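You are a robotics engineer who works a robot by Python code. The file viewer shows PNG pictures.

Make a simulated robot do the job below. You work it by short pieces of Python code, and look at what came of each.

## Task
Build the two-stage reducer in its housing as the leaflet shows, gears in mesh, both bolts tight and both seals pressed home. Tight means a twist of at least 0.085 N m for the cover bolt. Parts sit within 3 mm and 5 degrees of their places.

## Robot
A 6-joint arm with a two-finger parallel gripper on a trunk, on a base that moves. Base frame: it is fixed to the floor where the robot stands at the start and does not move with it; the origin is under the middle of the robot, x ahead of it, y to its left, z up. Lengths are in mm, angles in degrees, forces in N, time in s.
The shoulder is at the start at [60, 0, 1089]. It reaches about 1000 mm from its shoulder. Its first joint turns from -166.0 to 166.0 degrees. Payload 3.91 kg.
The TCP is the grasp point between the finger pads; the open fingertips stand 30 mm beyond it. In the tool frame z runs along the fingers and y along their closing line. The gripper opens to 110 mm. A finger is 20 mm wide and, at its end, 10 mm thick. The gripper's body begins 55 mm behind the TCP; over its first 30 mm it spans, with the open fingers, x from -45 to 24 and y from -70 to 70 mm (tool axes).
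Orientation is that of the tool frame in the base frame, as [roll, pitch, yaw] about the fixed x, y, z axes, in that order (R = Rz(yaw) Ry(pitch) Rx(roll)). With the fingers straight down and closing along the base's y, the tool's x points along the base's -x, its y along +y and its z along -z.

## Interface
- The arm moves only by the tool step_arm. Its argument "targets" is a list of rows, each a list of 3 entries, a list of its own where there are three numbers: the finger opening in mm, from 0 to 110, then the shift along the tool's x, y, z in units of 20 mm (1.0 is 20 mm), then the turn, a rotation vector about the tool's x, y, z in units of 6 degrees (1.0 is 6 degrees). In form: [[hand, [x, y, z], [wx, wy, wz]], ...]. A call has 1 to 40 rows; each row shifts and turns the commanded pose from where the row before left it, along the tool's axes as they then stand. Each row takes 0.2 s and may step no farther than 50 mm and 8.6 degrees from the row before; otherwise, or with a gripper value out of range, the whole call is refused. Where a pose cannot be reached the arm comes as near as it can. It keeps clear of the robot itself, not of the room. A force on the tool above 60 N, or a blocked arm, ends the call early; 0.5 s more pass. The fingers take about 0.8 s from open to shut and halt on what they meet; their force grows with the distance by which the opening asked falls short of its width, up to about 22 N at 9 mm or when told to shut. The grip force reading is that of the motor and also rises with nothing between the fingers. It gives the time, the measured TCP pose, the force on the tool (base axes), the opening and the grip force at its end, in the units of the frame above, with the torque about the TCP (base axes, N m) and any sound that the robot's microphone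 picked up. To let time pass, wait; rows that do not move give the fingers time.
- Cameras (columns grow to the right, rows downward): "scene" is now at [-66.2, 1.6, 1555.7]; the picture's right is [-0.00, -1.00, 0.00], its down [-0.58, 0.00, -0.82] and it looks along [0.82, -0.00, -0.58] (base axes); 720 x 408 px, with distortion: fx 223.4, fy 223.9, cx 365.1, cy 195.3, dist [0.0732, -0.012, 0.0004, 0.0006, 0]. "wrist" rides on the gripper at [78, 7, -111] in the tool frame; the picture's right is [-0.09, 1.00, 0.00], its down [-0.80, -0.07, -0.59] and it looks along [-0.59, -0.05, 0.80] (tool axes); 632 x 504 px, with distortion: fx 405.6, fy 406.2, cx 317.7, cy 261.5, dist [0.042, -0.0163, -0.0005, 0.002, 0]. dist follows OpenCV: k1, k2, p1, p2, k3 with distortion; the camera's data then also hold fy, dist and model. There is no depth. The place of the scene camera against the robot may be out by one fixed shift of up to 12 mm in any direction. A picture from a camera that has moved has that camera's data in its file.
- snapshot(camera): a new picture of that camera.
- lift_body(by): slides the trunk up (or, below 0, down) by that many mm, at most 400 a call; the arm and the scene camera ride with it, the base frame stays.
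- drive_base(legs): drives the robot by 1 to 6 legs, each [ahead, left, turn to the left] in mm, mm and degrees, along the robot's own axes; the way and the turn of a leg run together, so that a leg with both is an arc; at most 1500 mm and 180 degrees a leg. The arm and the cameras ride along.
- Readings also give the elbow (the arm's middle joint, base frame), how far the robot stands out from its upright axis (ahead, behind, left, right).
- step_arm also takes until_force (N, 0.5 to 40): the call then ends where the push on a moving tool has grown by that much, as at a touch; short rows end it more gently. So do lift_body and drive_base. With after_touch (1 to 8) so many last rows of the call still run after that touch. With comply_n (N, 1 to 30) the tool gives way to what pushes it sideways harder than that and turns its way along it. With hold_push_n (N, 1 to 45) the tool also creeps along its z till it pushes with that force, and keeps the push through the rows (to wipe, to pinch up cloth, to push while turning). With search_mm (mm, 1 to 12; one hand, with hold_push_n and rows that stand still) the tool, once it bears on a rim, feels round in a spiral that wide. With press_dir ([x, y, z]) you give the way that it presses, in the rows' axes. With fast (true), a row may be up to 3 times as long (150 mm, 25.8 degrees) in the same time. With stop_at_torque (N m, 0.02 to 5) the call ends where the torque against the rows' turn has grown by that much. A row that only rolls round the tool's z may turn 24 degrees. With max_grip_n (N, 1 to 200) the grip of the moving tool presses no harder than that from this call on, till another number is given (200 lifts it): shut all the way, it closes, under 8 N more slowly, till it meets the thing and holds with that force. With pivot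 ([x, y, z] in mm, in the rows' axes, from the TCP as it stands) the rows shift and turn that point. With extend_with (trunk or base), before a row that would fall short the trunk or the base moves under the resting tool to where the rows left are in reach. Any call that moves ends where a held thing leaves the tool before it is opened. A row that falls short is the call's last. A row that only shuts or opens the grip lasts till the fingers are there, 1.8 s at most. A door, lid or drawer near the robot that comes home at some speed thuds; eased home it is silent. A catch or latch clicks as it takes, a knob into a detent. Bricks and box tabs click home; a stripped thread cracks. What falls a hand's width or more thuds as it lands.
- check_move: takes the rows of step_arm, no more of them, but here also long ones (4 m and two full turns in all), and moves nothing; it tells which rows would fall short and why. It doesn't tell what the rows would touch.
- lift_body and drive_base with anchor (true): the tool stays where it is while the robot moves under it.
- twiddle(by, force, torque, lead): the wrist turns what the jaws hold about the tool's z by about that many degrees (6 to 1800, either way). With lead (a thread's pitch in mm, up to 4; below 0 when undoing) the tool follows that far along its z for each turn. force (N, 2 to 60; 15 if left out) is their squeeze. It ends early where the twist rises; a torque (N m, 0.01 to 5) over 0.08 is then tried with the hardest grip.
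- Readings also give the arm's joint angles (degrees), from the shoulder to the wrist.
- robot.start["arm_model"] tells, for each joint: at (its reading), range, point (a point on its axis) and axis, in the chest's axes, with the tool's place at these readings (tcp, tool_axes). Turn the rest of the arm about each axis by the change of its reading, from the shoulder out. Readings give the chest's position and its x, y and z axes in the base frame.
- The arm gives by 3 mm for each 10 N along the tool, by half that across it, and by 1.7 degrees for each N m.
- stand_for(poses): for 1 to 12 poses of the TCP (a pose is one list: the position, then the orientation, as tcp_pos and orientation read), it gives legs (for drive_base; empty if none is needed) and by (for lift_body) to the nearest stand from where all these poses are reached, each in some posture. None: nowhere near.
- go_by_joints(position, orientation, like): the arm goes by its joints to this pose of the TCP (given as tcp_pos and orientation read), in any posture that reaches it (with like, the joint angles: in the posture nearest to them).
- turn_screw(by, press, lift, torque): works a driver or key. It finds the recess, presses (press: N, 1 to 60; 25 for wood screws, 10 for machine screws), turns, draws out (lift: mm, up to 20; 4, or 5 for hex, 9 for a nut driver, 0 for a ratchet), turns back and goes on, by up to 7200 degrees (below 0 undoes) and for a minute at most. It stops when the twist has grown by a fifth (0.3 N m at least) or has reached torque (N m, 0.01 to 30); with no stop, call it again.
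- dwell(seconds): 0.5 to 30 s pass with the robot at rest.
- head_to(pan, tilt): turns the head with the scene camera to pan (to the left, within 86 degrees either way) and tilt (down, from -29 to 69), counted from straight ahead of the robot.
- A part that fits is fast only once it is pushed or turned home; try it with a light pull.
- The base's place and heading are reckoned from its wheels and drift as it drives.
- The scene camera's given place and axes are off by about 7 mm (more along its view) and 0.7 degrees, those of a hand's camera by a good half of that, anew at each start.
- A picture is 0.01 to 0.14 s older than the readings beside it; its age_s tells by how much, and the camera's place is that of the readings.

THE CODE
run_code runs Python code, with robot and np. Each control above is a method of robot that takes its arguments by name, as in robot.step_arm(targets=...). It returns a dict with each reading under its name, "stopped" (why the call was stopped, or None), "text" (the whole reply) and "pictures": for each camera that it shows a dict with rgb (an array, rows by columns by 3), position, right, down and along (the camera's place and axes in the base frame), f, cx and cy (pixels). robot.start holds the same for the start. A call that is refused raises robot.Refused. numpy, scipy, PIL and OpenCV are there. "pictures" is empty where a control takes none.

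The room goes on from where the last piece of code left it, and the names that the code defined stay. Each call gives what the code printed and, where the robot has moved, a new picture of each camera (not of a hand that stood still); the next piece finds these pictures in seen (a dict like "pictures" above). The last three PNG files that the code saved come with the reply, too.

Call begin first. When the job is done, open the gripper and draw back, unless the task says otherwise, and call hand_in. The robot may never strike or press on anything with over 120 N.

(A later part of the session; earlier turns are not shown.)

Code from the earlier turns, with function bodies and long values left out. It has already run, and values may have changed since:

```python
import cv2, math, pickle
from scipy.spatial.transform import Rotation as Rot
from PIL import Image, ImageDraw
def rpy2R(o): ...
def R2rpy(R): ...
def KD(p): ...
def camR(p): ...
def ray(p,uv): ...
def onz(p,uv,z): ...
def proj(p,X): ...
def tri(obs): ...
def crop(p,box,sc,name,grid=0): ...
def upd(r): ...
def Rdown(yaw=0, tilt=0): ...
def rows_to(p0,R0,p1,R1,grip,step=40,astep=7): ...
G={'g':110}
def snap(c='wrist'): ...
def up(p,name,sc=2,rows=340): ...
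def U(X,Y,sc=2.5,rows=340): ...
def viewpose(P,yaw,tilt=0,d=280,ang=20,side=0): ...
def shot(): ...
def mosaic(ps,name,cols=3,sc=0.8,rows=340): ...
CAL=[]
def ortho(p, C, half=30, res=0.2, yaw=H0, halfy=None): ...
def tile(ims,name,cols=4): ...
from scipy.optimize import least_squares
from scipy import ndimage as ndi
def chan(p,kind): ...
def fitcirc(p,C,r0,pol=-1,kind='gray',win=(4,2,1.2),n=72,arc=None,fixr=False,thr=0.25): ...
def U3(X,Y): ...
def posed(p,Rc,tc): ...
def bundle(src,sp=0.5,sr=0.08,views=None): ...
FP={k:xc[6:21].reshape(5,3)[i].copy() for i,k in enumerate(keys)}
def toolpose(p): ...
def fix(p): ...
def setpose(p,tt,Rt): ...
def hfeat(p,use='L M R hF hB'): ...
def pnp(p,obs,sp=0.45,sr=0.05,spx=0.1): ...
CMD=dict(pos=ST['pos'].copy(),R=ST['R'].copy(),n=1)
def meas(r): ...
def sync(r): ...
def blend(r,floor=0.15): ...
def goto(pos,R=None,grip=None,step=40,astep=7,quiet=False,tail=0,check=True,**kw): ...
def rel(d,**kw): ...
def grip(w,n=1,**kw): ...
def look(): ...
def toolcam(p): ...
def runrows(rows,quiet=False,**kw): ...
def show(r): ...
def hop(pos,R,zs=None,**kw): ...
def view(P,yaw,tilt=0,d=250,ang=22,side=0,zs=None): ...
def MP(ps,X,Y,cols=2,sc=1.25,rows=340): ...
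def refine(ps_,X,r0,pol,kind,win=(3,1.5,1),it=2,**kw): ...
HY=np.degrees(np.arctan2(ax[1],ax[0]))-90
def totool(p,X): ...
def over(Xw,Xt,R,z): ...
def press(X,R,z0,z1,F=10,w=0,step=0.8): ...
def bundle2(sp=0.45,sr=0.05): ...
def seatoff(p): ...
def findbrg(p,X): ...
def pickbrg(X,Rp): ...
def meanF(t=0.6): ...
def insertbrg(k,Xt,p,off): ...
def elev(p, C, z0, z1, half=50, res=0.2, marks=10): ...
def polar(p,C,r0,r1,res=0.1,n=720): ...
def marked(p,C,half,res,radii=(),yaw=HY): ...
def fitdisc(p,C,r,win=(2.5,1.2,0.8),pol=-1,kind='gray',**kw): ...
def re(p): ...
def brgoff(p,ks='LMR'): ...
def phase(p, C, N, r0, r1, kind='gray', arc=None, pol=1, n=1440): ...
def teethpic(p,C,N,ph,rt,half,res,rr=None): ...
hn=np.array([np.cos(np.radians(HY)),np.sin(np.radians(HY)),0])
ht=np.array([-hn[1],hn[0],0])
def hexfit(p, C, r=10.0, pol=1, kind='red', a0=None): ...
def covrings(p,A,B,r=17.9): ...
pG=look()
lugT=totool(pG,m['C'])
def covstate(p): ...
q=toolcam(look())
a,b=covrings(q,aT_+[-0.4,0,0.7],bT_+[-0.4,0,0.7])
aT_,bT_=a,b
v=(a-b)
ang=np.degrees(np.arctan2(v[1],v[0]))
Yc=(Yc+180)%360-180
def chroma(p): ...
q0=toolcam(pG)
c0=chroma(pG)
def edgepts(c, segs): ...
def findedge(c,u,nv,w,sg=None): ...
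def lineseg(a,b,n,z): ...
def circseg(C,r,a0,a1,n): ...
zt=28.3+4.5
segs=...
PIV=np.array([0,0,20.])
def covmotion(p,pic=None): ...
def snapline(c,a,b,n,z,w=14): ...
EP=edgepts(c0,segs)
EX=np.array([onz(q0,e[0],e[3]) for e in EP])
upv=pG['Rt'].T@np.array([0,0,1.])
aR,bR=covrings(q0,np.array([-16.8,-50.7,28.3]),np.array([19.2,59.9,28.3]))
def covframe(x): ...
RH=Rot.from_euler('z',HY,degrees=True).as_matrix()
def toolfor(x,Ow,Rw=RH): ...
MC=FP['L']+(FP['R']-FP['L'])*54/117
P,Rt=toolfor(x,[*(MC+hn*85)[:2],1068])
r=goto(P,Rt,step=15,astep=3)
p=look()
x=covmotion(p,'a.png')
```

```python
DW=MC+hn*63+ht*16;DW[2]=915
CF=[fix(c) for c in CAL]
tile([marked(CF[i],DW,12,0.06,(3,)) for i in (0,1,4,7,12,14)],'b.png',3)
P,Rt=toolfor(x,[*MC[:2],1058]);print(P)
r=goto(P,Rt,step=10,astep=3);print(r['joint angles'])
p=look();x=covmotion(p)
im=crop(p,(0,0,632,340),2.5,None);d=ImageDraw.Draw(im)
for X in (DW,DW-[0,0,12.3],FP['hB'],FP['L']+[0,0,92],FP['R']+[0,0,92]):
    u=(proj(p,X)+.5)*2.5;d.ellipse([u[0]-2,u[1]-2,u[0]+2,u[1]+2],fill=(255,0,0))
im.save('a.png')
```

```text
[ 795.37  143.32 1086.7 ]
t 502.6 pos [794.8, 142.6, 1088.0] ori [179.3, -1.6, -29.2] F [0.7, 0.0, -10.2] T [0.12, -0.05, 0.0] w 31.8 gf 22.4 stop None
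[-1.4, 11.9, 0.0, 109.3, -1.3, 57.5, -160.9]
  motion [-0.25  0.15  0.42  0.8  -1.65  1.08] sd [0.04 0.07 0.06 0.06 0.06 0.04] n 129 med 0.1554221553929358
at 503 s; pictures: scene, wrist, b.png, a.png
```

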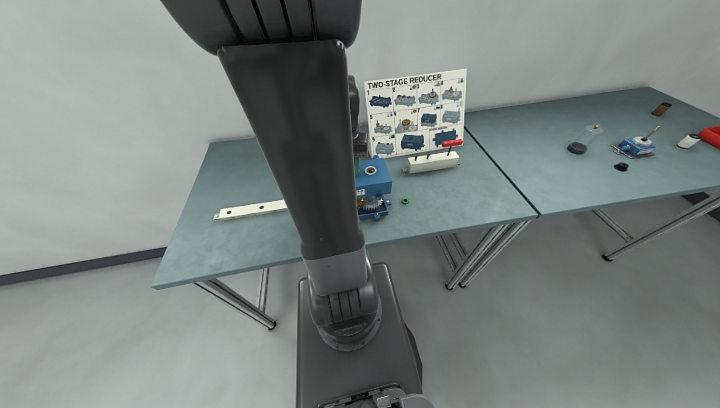

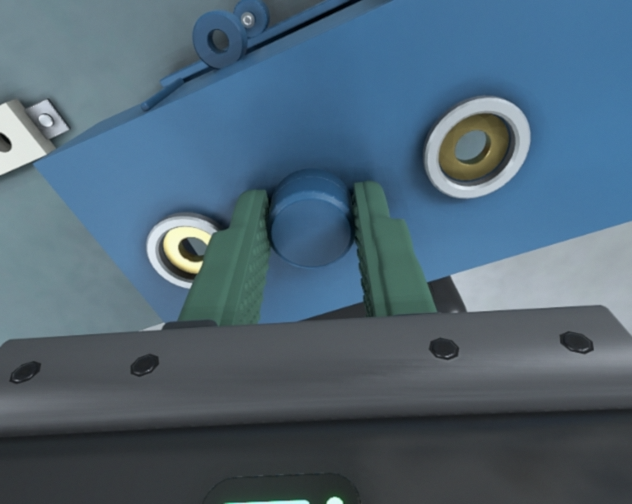

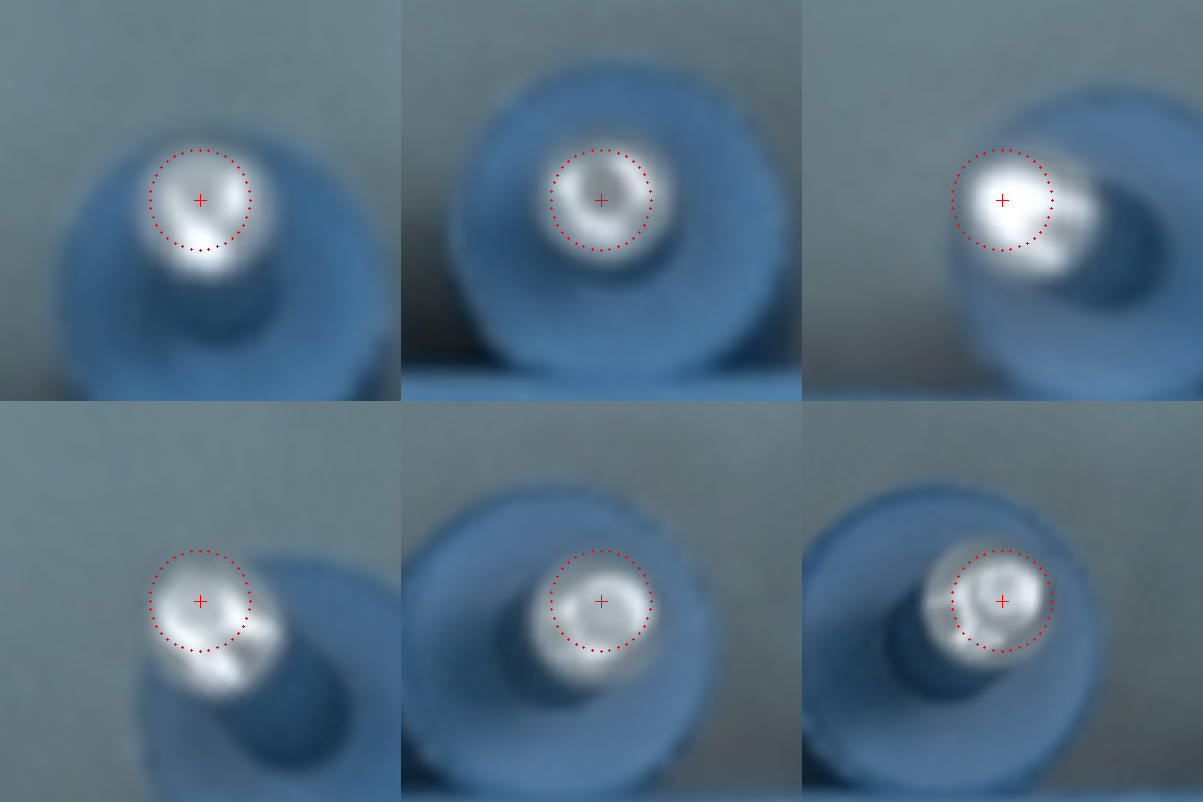

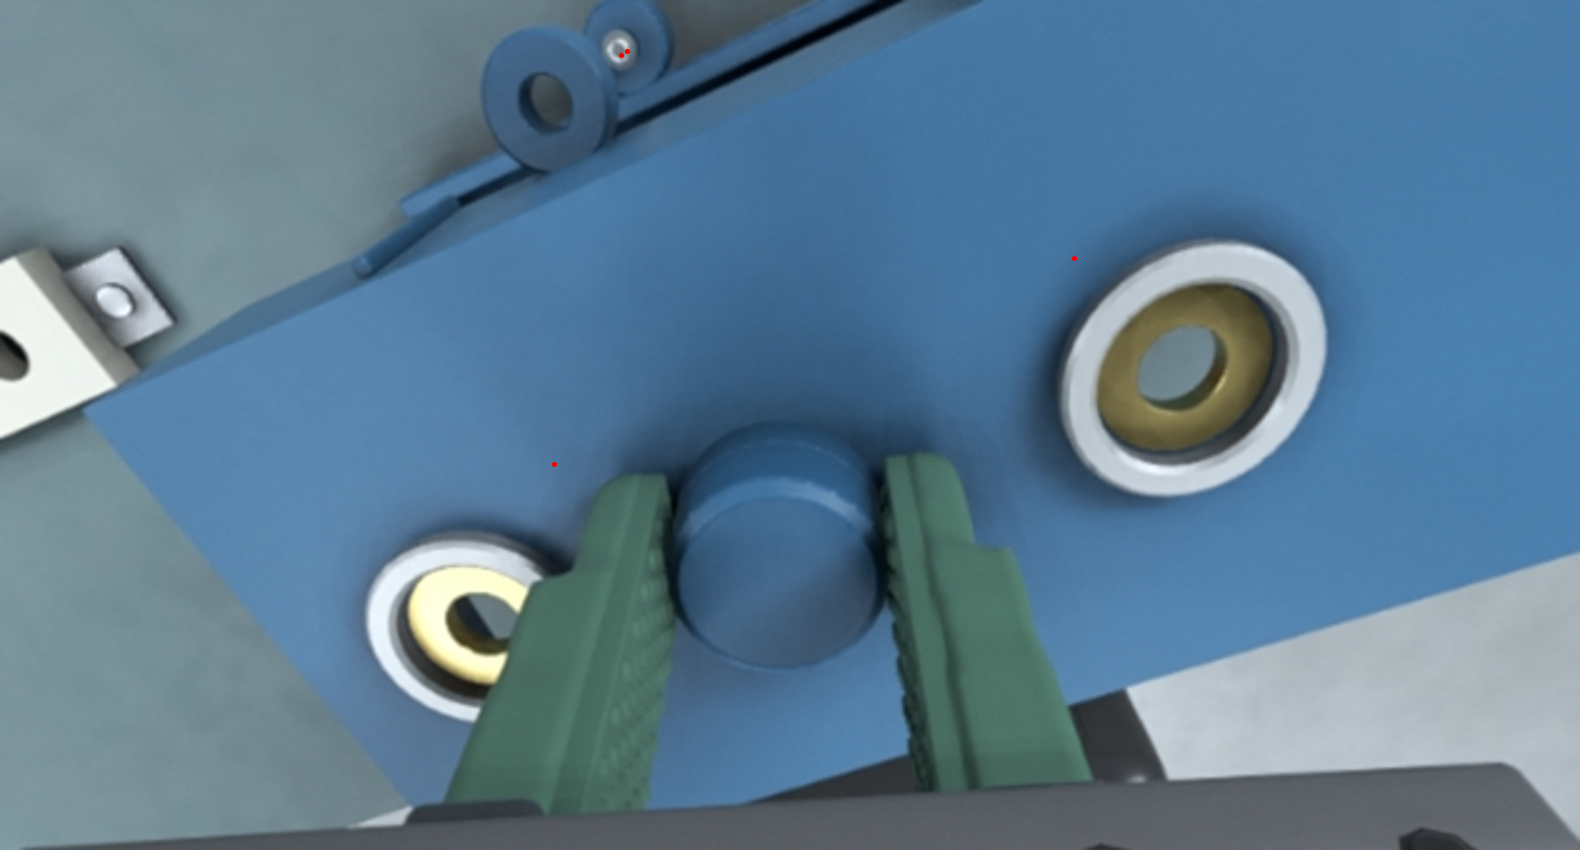

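```python
def dowel(p):
    o=ortho(p,DW,5,0.1,yaw=90).astype(float);v=o[...,0]-0.5*(o[...,2]-o[...,0])
    m=fitcirc(p,DW+dwo,3.9,1,'blu',win=(2,1.2,0.8));print('  dowel',m['C']-DW,round(m['r'],2),round(m['inl'],2));return m['C']-DW
dwo=onz(p,np.array([618,49])/2.5-0.5,915)-DW;print(dwo);dwo=dowel(p)
def coverworld(p,x):
    O,Rk=covframe(x);Ow=p['T']+p['Rt']@O;Rw=p['Rt']@Rk
    print('  cover origin - MC',Ow-MC,'rot',Rot.from_matrix(Rw@RH.T).as_rotvec(degrees=True));return Ow,Rw
Ow,Rw=coverworld(p,x)
d=MC+0.8*dwo-Ow;d[2]=0
P,Rt=toolfor(x,[*MC[:2],1012])
T=CMD['pos']+d;T[2]=P[2];print(d,T-P)
r=goto(T,Rt,step=5,until_force=4)
p=look();x=covmotion(p);dwo=dowel(p);Ow,Rw=coverworld(p,x)
crop(p,(0,0,632,340),2.5,'a.png')
```

```text
[ 1.35 -0.18  0.  ]
  dowel [ 0.96 -0.32  0.  ] 4.02 0.96
  cover origin - MC [ -0.47  -0.24 161.74] rot [0.1  0.03 0.03]
[ 1.24 -0.02  0.  ] [ 1.13 -0.18  0.  ]
t 505.5 pos [798.4, 142.9, 1038.4] ori [179.3, -1.6, -29.2] F [0.5, 0.6, -9.8] T [0.13, -0.04, 0.0] w 31.8 gf 21.9 stop None
  motion [-0.25  0.15  0.41  0.82 -1.65  1.1 ] sd [0.04 0.06 0.06 0.06 0.06 0.04] n 129 med 0.16454077005218778
  dowel [ 0.02 -1.34  0.  ] 4.62 0.4
  cover origin - MC [  1.52  -0.07 114.66] rot [0.1  0.03 0.02]
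at 506 s; pictures: scene, wrist, a.png
```

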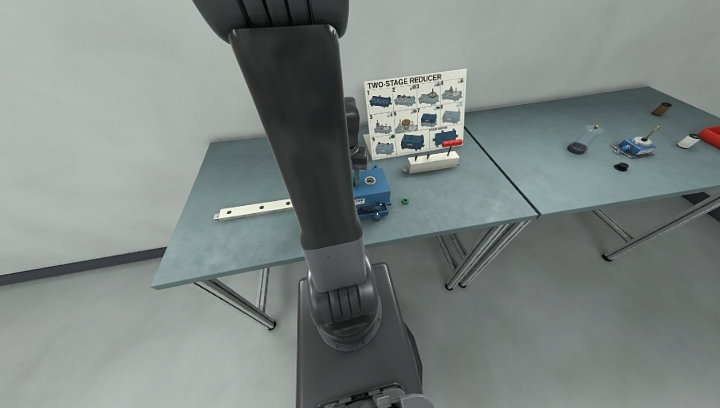

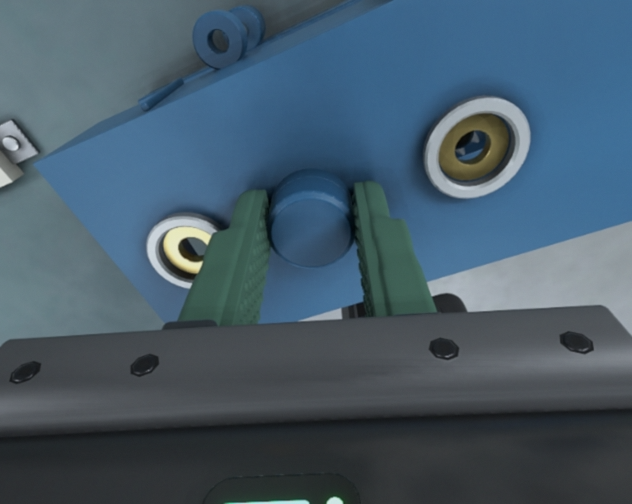

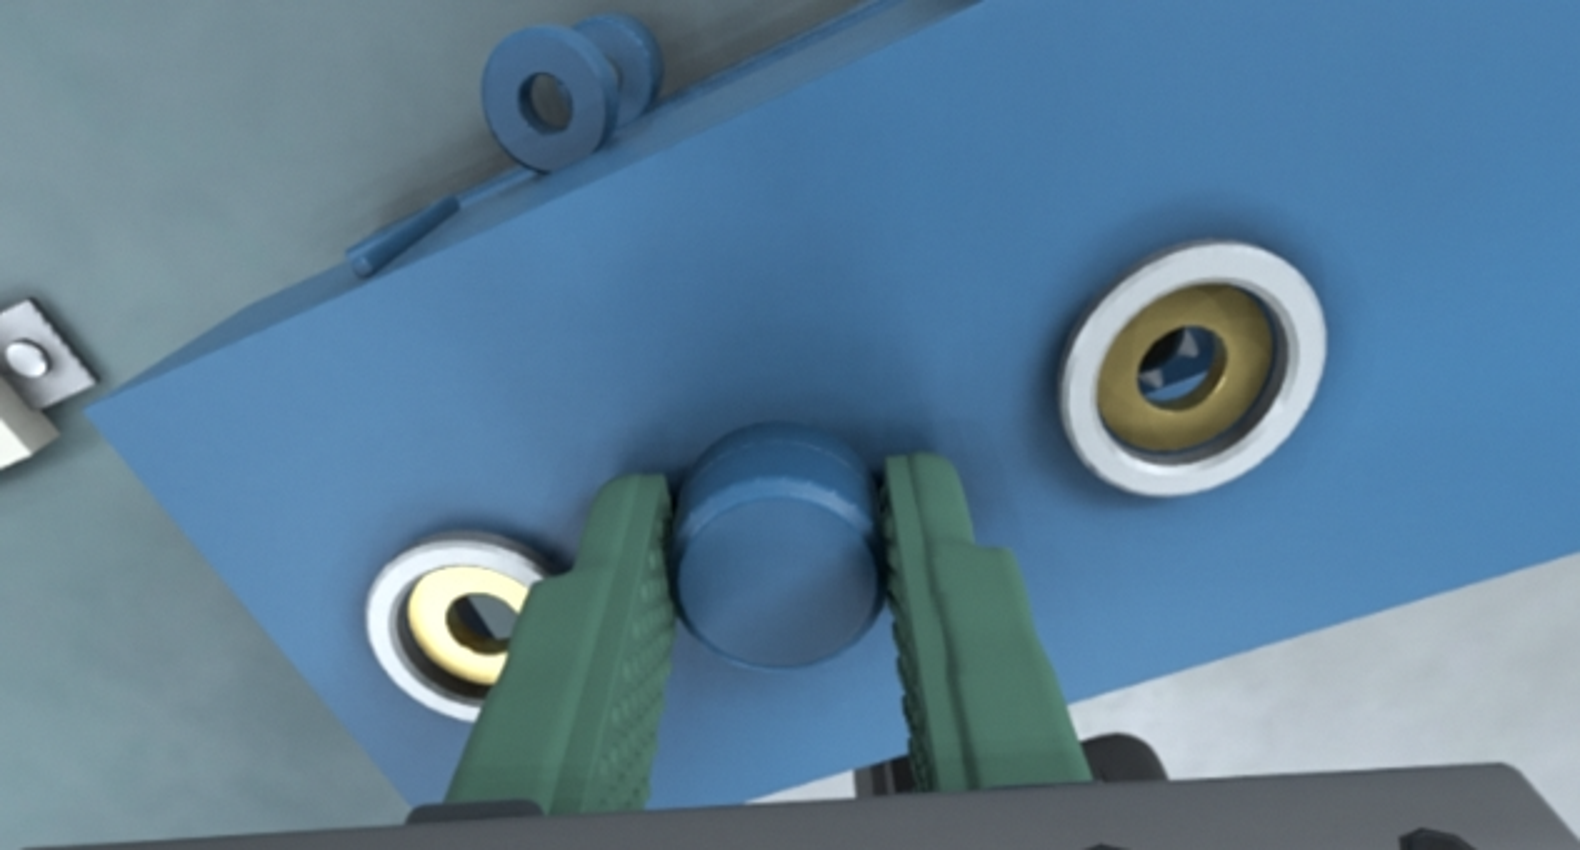

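```python
m=fitcirc(p,DW*[1,1,0]+[0.8,-0.3,902.7],10,-1,'blu',win=(2,1.2,0.8),arc=(HY-130,HY+10),fixr=True);print(m['C']-DW,m['inl'])
print(CMD['pos'],p['T'])
T=CMD['pos'].copy()
r=goto([T[0],T[1],1012],step=1.2,until_force=5)
F,r=meanF();print(F,r['torque'],CMD['pos'])
p=look();x=covmotion(p);crop(p,(0,0,632,340),2.5,'a.png')
```

```text
[  0.44  -0.71 -12.3 ] 0.8611111111111112
[ 796.81  143.15 1040.37] [ 796.94  143.27 1039.92]
t 511.3 pos [798.2, 142.9, 1010.9] ori [179.1, -1.9, -29.4] F [-1.7, 0.9, -9.1] T [0.11, 0.0, -0.13] w 31.8 gf 22.0 stop None
[-0.81  0.69 -9.09] [0.14, -0.04, -0.04] [ 797.02  143.11 1011.84]
  motion [-0.2   0.1   0.33  0.81 -2.03  1.27] sd [0.04 0.05 0.06 0.06 0.06 0.04] n 130 med 0.15298974415904018
at 512 s; pictures: scene, wrist, a.png
```

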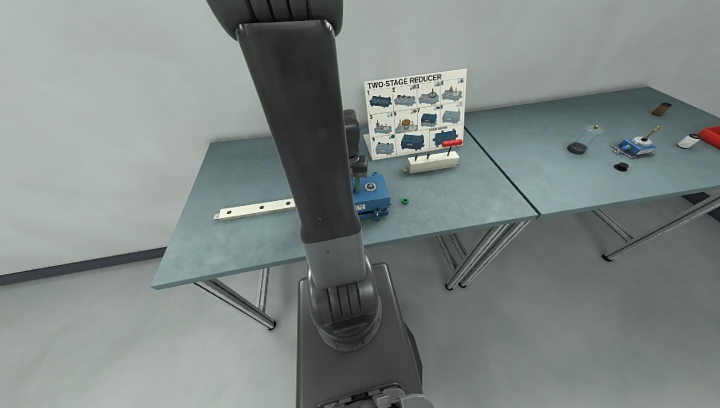

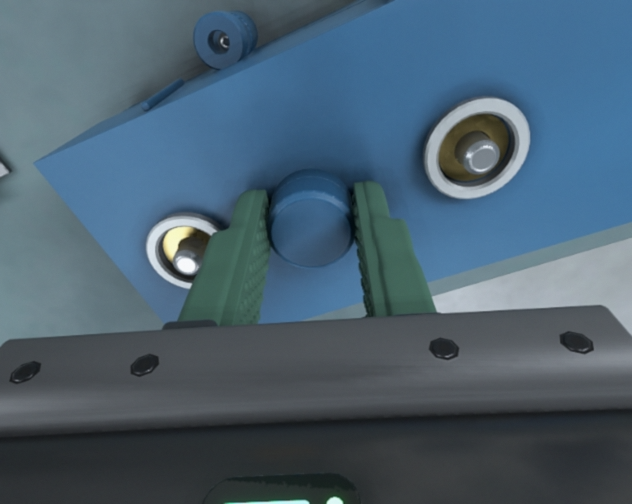

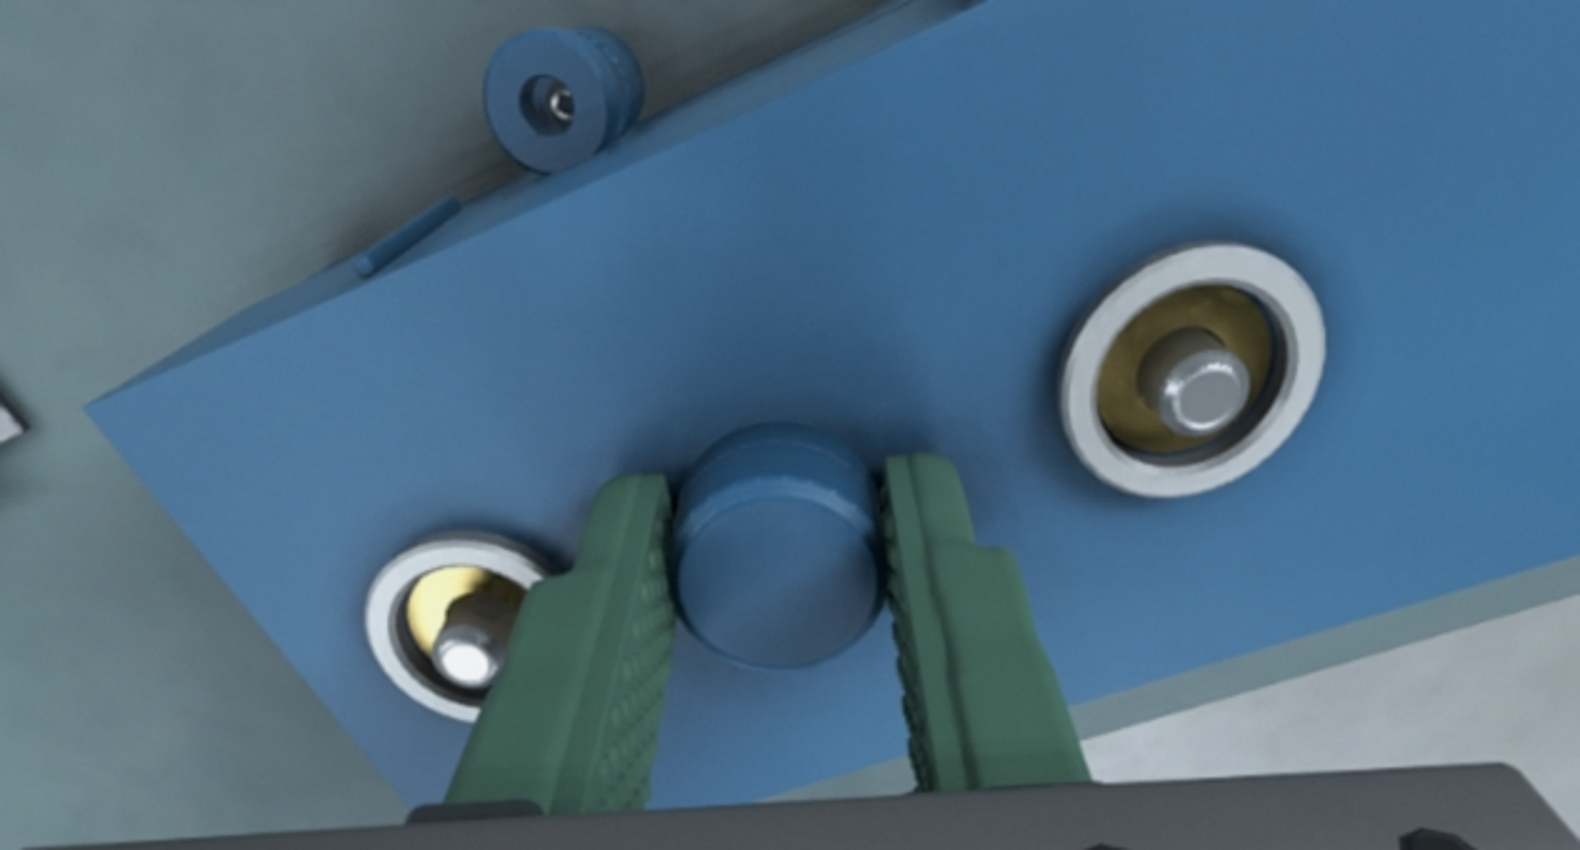

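```python
T=CMD['pos']+[-0.7,0.25,0]
goto([T[0],T[1],1009],step=1.5,until_force=6)
r=goto([T[0],T[1],986],step=1.0,until_force=12)
F,r=meanF();print(F,r['torque'],CMD['pos'])
p=look();x=covmotion(p);coverworld(p,x);crop(p,(0,0,632,340),2.5,'a.png')
```

```text
t 513.1 pos [796.6, 143.5, 1008.1] ori [179.1, -1.8, -29.4] F [-1.9, 0.4, -8.5] T [0.1, 0.02, -0.04] w 31.8 gf 22.1 stop None
t 517.9 pos [796.8, 142.9, 991.9] ori [179.2, -1.9, -29.3] F [-1.7, 0.1, -7.4] T [0.15, -0.05, 0.04] w 31.8 gf 22.0 stop stopped in row 21: the force on the tool changed by as much as was asked; the commanded pose now lies on the row's line, as far along as the tool got
[-2.36  0.68 -7.85] [0.14, -0.05, 0.04] [796.33 143.37 991.9 ]
  motion [-0.29  0.09  0.36  0.98 -1.87  1.21] sd [0.04 0.06 0.06 0.06 0.06 0.04] n 118 med 0.15196020999702256
  cover origin - MC [ 0.95 -0.06 66.92] rot [ 0.21  0.05 -0.12]
at 519 s; pictures: scene, wrist, a.png
```

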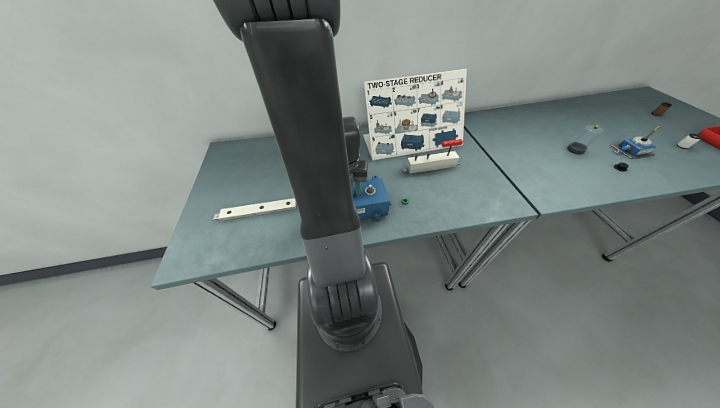

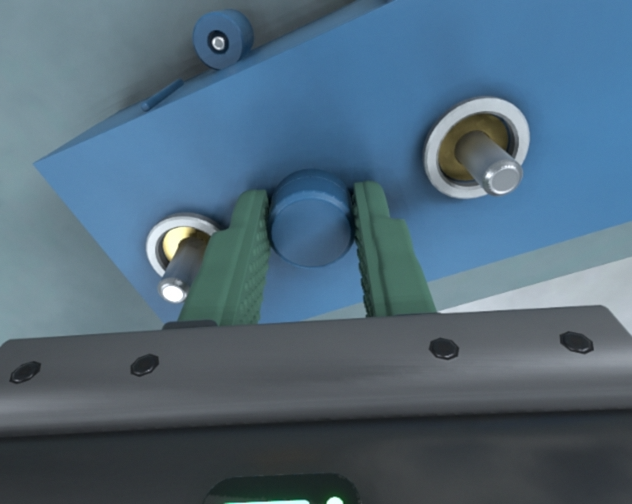

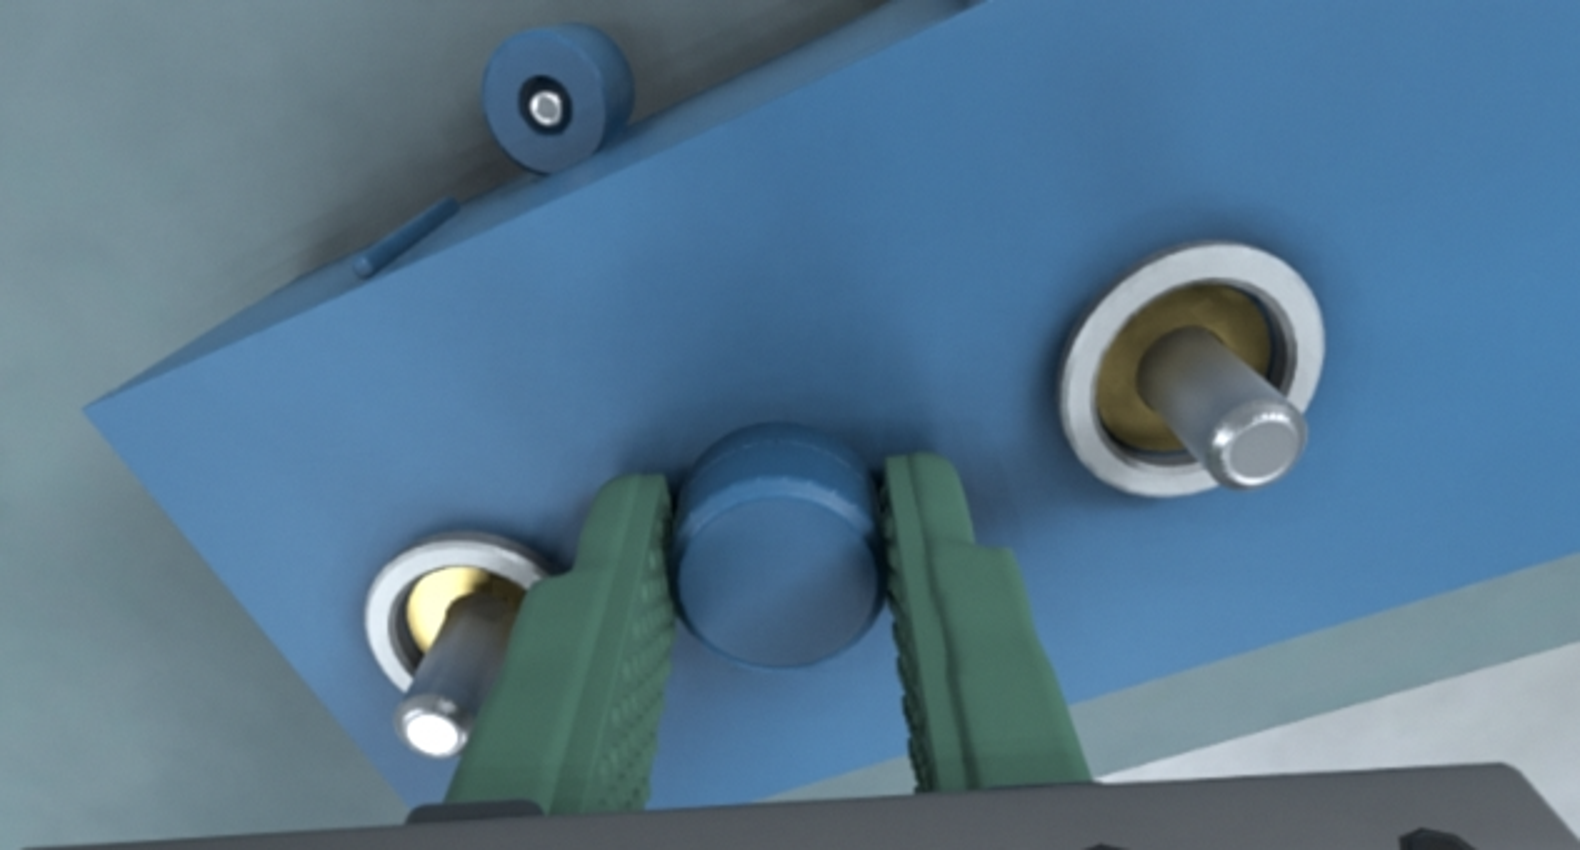

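```python
grip(44,n=2);CMD['load']=0
r=goto([*CMD['pos'][:2],1060],step=12);sync(r)
goto([MC[0],MC[1],1070],Rdown(HY+90),grip=110,quiet=True)
HB={'F':MC+hn*-63+ht*66,'B':MC+hn*63+ht*-94}
for k in HB: HB[k][2]=959
VH={'F':[view(HB['F'],90,0,190,27,zs=1030)],'B':[view(HB['B'],90,0,190,27,zs=1030)]}
VH['B'].append(view(HB['B'],0,0,190,27,zs=1030));VH['F'].append(view(HB['F'],0,0,190,27,zs=1030))
pv=view(MC*[1,1,0]+[0,0,925]-hn*40,0,28,250,20,zs=1060)
mosaic(VH['F']+VH['B'],'a.png',2,1.25);up(pv,'b.png',2.5)
```

```text
t 519.9 pos [797.5, 142.4, 991.0] ori [179.2, -1.9, -29.3] F [-0.3, -0.1, 0.4] T [0.01, -0.01, 0.01] w 43.9 gf 0.1 stop None
   >> mean force: [-1.25, 0.99, -1.49]
t 521.6 pos [795.6, 142.1, 1059.9] ori [179.2, -1.9, -29.3] F [-0.5, -0.8, 0.0] T [-0.02, -0.03, -0.01] w 43.9 gf 0.1 stop None
Traceback (most recent call last):
  File "code76", line 9, in <module>
    pv=view(MC*[1,1,0]+[0,0,925]-hn*40,0,28,250,20,zs=1060)
  File "code23", line 38, in view
    pos,R=viewpose(P,H0+yaw,tilt,d,ang,side); hop(pos,R,zs,quiet=True); return look()
                                              ~~~^^^^^^^^^^^^^^^^^^^^^
  File "code23", line 35, in hop
    if pos[2]<zs-1: goto([*pos[:2],zs],R,quiet=True)
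                    ~~~~^^^^^^^^^^^^^^^^^^^^^^^^^^^^
  File "code21", line 42, in goto
    if 'every row is in reach' not in ck: raise RuntimeError(ck)
                                          ^^^^^^^^^^^^^^^^^^^^^^
RuntimeError: would fall short: row 5 (row 5: the arm would meet the robot's body; short by 6.0 mm and 2.0 degrees; the last pose is in reach with the trunk moved by -50.0 mm; with extend_with the robot looks for a place from which the rows are in reach)
at 541 s; pictures: scene, wrist
```

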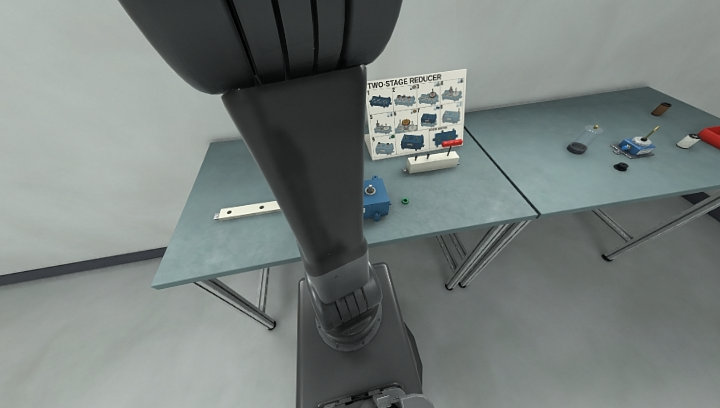

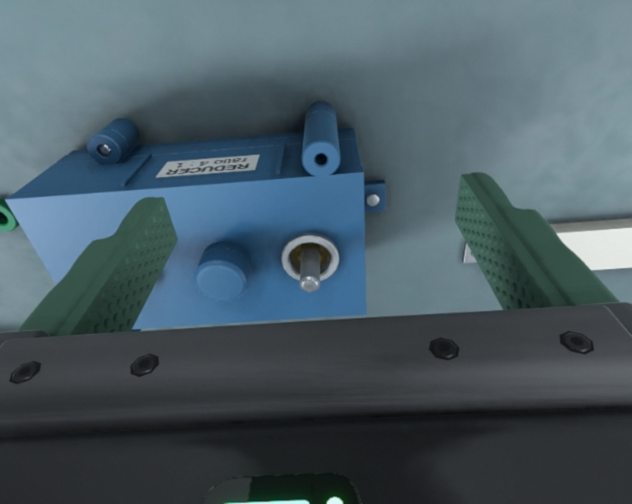

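```python
mosaic(VH['F']+VH['B'],'a.png',2,1.25)
for k in 'FB':
    o=refine(VH[k],HB[k],3.2,1,'blue',win=(2.2,1.2,0.8));print(k,o,o[0]-HB[k])
tile([marked(p,HB[k],13,0.05,(3.2,10)) for k in 'FB' for p in VH[k]],'b.png',2)
```

```text
F (array([748.2 , 220.54, 958.02]), [(np.float64(3.29), np.float64(1.0)), (np.float64(3.25), np.float64(1.0))], [array([-0.3,  0.4]), array([-0.3, -0.3])]) [ 0.34 -0.05 -0.98]
B (array([837.38,  37.11, 957.96]), [(np.float64(3.33), np.float64(1.0)), (np.float64(3.29), np.float64(1.0))], [array([ 0.1, -0.1]), array([0.1, 0.1])]) [ 0.73 -0.2  -1.04]
at 541 s; pictures: a.png, b.png
```

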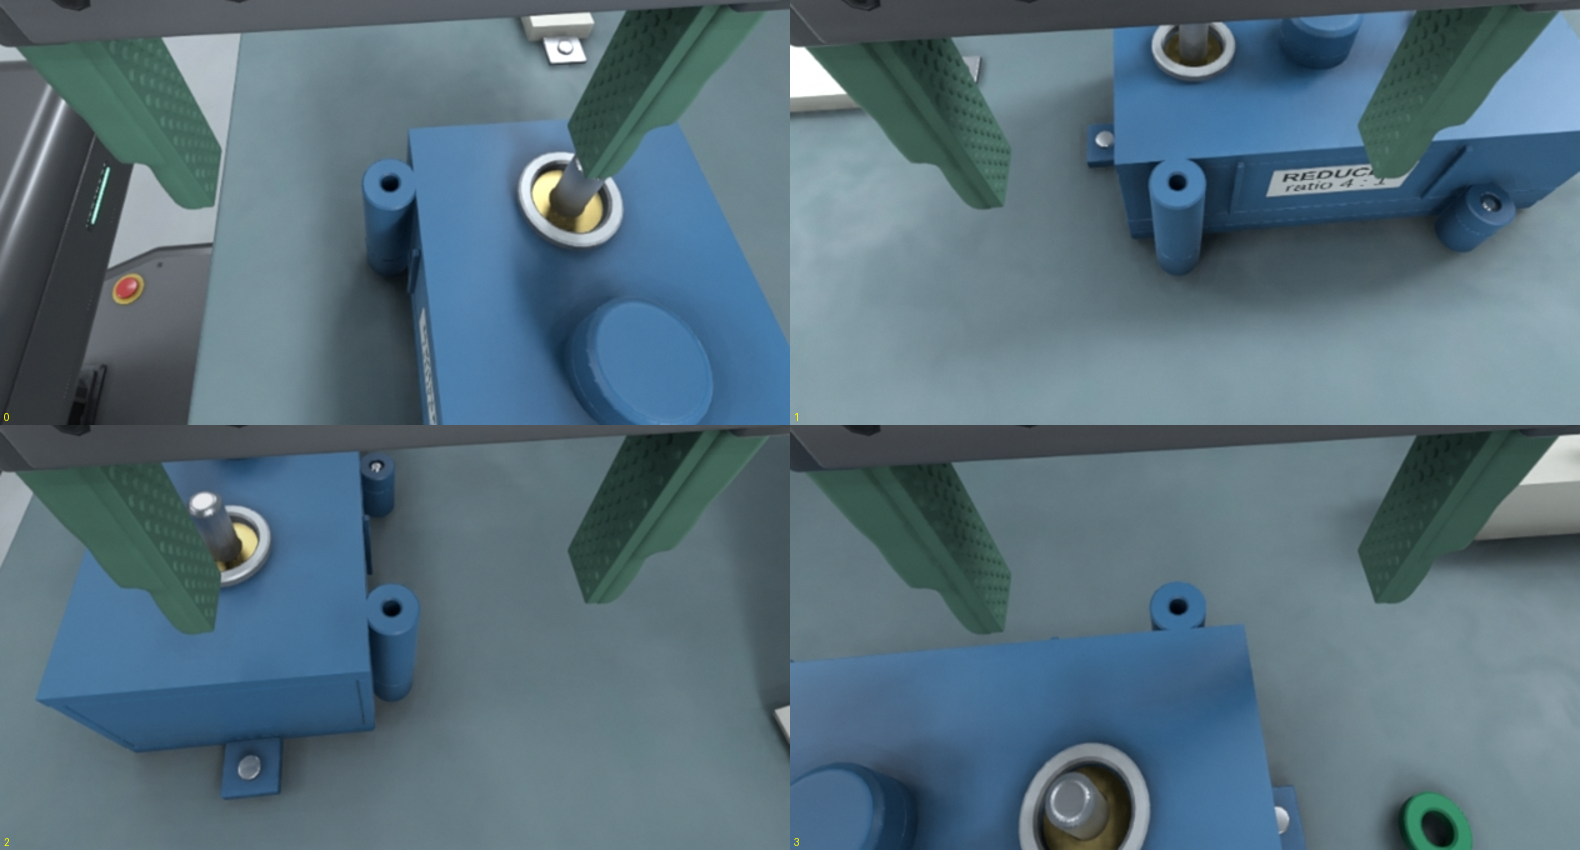

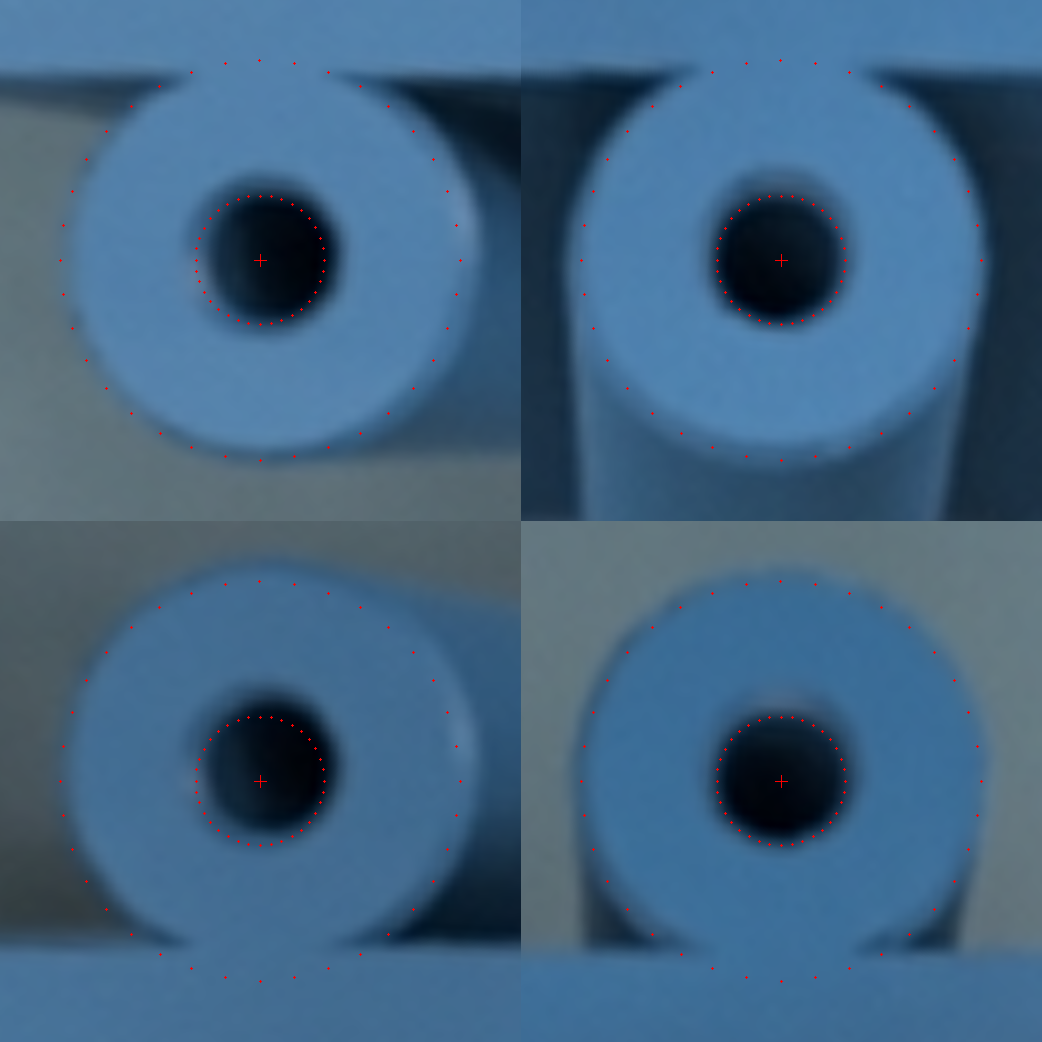

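```python
goto([*CMD['pos'][:2],1080],quiet=True)
BL=np.array([895,-190,945.])
VB=[view(BL,0,0,230,25,zs=1080),view(BL,-60,0,230,28,zs=1060),view([870,-310,960],0,0,270,22,zs=1080),view([870,-270,950],0,30,270,22,zs=1080)]
print([p['T'] for p in VB])
mosaic(VB,'a.png',2,1.25)
```

```text
[array([ 875.98, -188.74, 1042.35]), array([ 882.55, -162.13, 1036.72]), array([ 847.74, -306.53, 1099.22]), array([ 781.83, -252.49, 1059.88])]
at 555 s; pictures: scene, wrist, a.png
```

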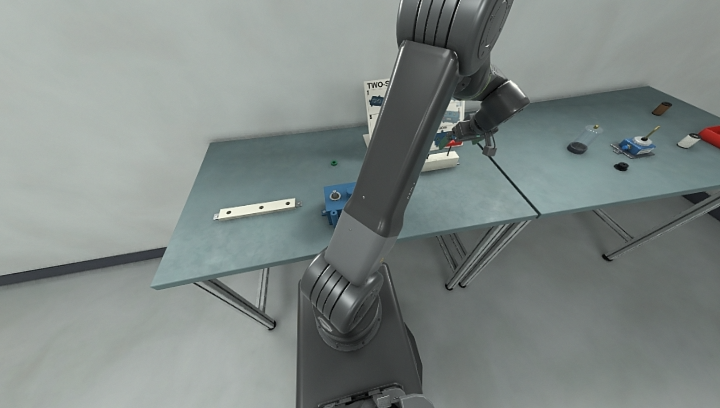

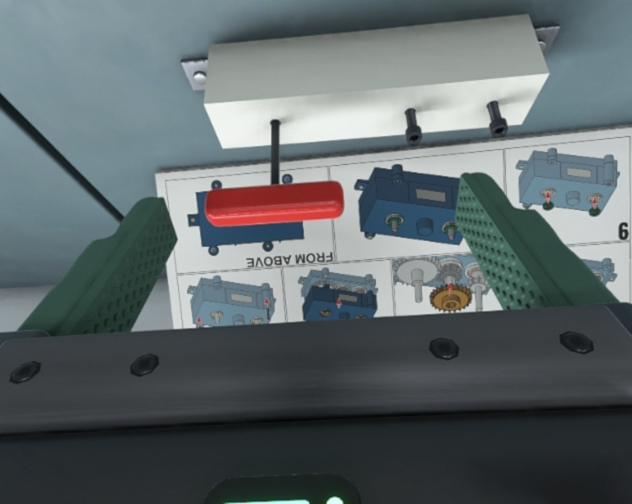

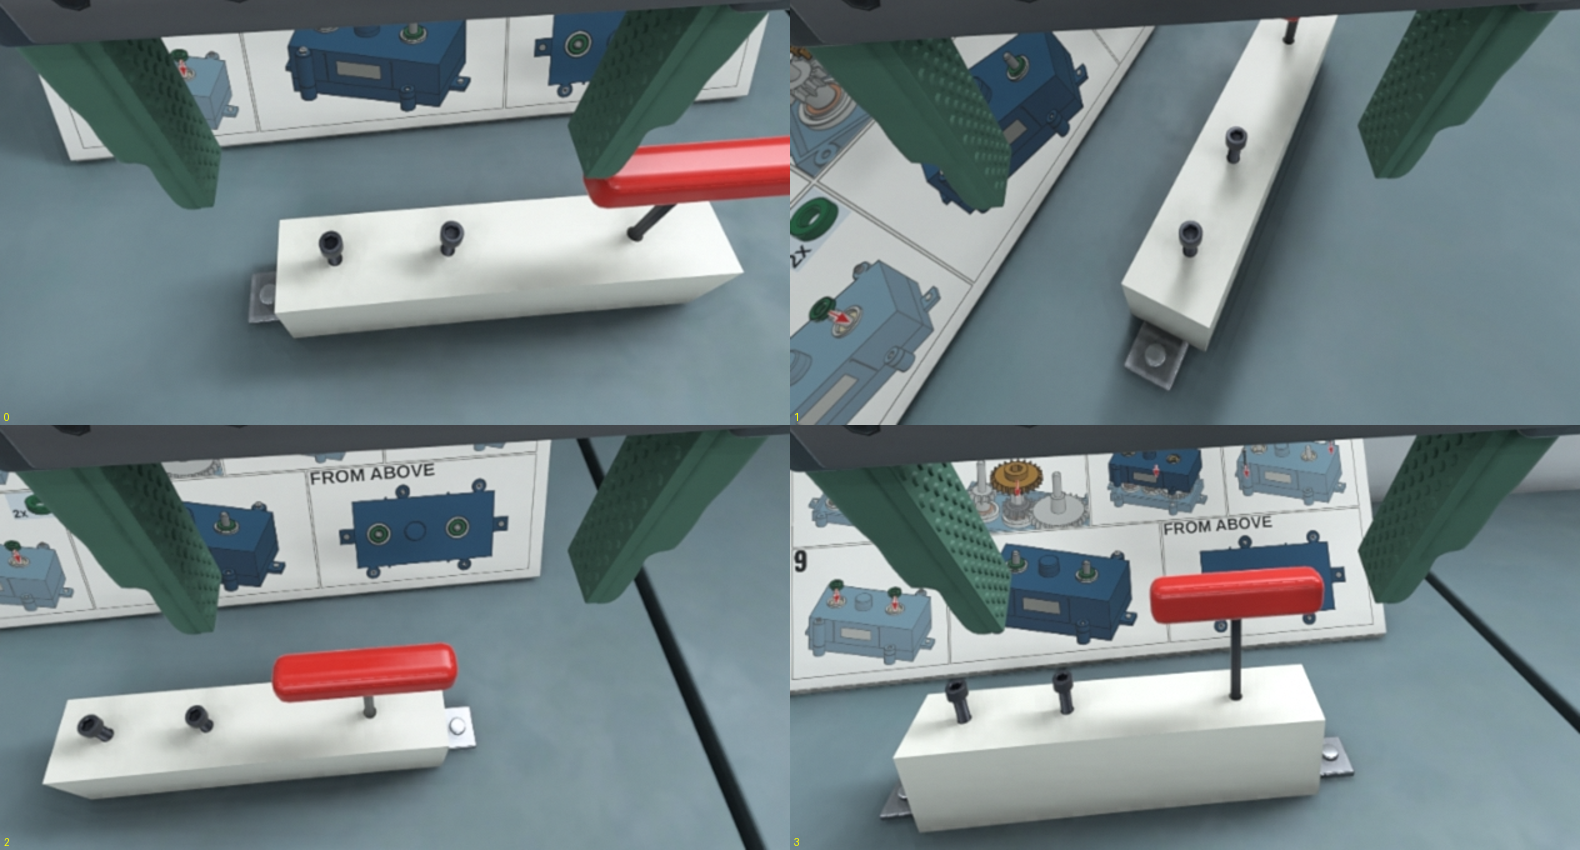

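```python
ps=VB
b1=tri([MP(ps,330,242),MP(ps,1190,233),MP(ps,89,725),MP(ps,956,685)]);print('b1',b1)
b2=tri([MP(ps,452,232),MP(ps,1236,136),MP(ps,196,715),MP(ps,1063,675)]);print('b2',b2)
print('block corner',tri([MP(ps,275,311),MP(ps,1206,331),MP(ps,43,783),MP(ps,893,758)]))
print('block corner R',tri([MP(ps,743,271),MP(ps,448,746),MP(ps,1325,719)]))
kh=tri([MP(ps,634,235),MP(ps,1288,40),MP(ps,370,713),MP(ps,1235,695)]);print('key hole',kh)
b1,b2,kh=b1[0],b2[0],kh[0]
tile([elev(ps[3],b1,915,965,20,0.08,5),elev(ps[3],b2,915,965,20,0.08,5),elev(ps[0],b1,915,965,20,0.08,5)],'a.png',3)
tile([elev(ps[3],kh,915,1020,55,0.125,5)],'b.png',1)
```

```text
b1 (array([ 882.22, -162.02,  950.29]), [array([-1. ,  0.6]), array([0.2, 0.6]), array([0.9, 0. ]), array([ 0.7, -1.1])])
b2 (array([ 871.6 , -210.97,  950.4 ]), [array([-0.9,  0.9]), array([0.1, 0.8]), array([0.6, 0.1]), array([ 0.8, -1.5])])
block corner (array([ 868.9 , -132.88,  928.65]), [array([0.5, 0.2]), array([0.1, 1.1]), array([ 0., -0.]), array([ 0.5, -0.7])])
block corner R (array([ 825.49, -328.02,  930.21]), [array([ 0. , -0.9]), array([-0.6,  0.4]), array([0.6, 0.4])])
key hole (array([ 853.1 , -293.46,  929.89]), [array([-0.6,  0.3]), array([-0.2, -0.1]), array([0.3, 0.5]), array([ 0.1, -0.6])])
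at 555 s; pictures: a.png, b.png
```

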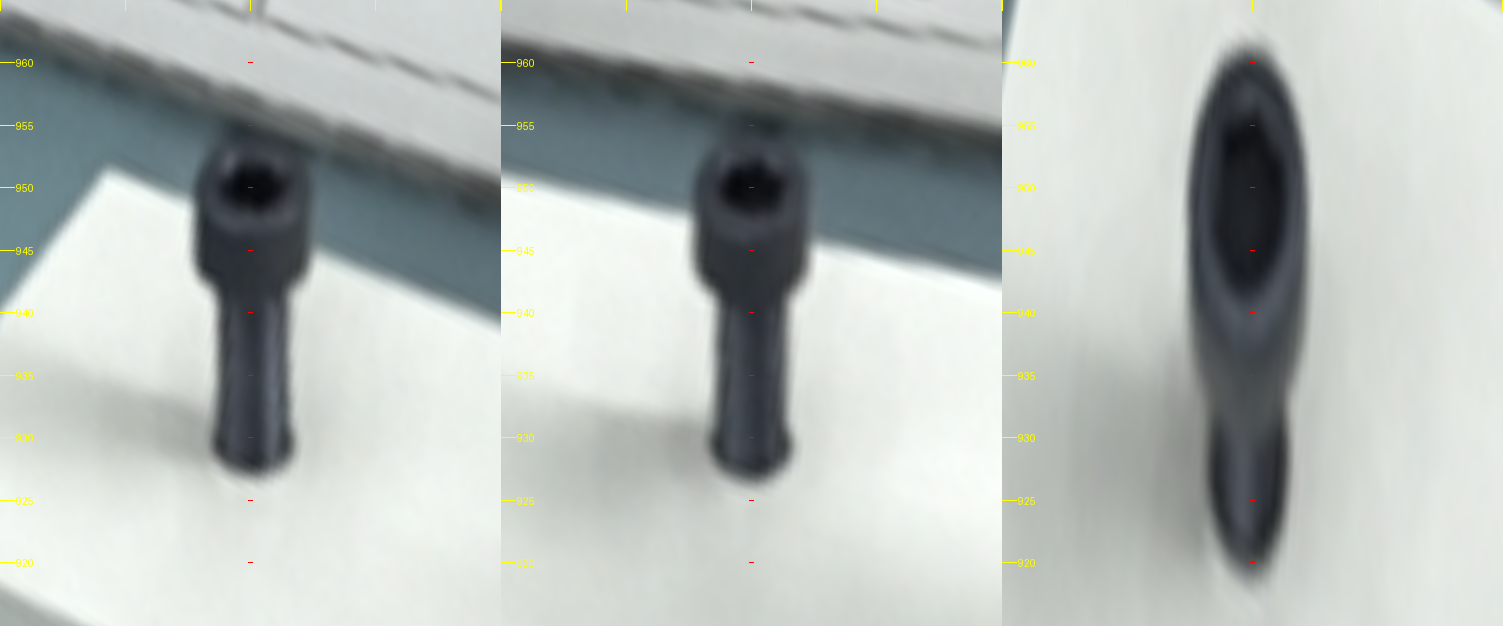

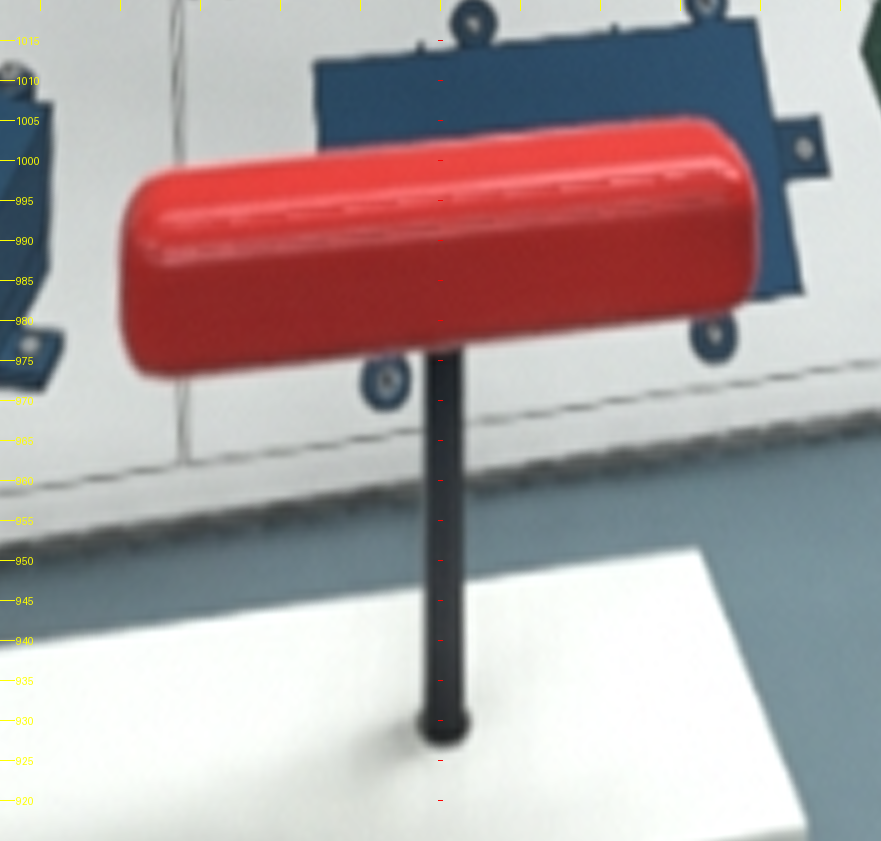

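```python
Rb=Rdown(HY-90)
goto([*CMD['pos'][:2],1080],quiet=True)
G['g']=30
hop([b1[0],b1[1],995],Rb,zs=1080)
p=look()
def head(p,C):
    m=fitcirc(p,C,2.9,1,'gray',win=(1.8,1,0.7));print('  socket',m['C'],round(m['r'],2),round(m['inl'],2))
    a=np.degrees(np.arctan2(*(np.array(C)[:2]-p['position'][:2])[::-1]))
    m2=fitcirc(p,m['C']-[0,0,0.6],4.9,1,'gray',win=(1.2,0.8),arc=(a-95,a+95),fixr=False);print('  rim',m2['C'],round(m2['r'],2),round(m2['inl'],2))
    return m['C'],m2['C']
s_,r_=head(p,b1*[1,1,0]+[0,0,950.2]);print(totool(p,s_),totool(p,r_))
tile([marked(p,s_,12,0.03,(2.9,5))],'a.png',1)
```

```text
t 560.0 pos [882.1, -162.7, 994.5] ori [-179.9, 0.0, 77.5] F [-0.5, 0.8, -0.4] T [0.0, 0.01, 0.0] w 30.1 gf 0.1 stop None
  socket [ 881.57 -162.49  950.2 ] 3.85 0.69
  rim [ 882.36 -162.08  949.6 ] 4.82 1.0
[-0.14 -0.57 44.74] [ 0.43  0.11 45.34]
at 560 s; pictures: scene, wrist, a.png
```

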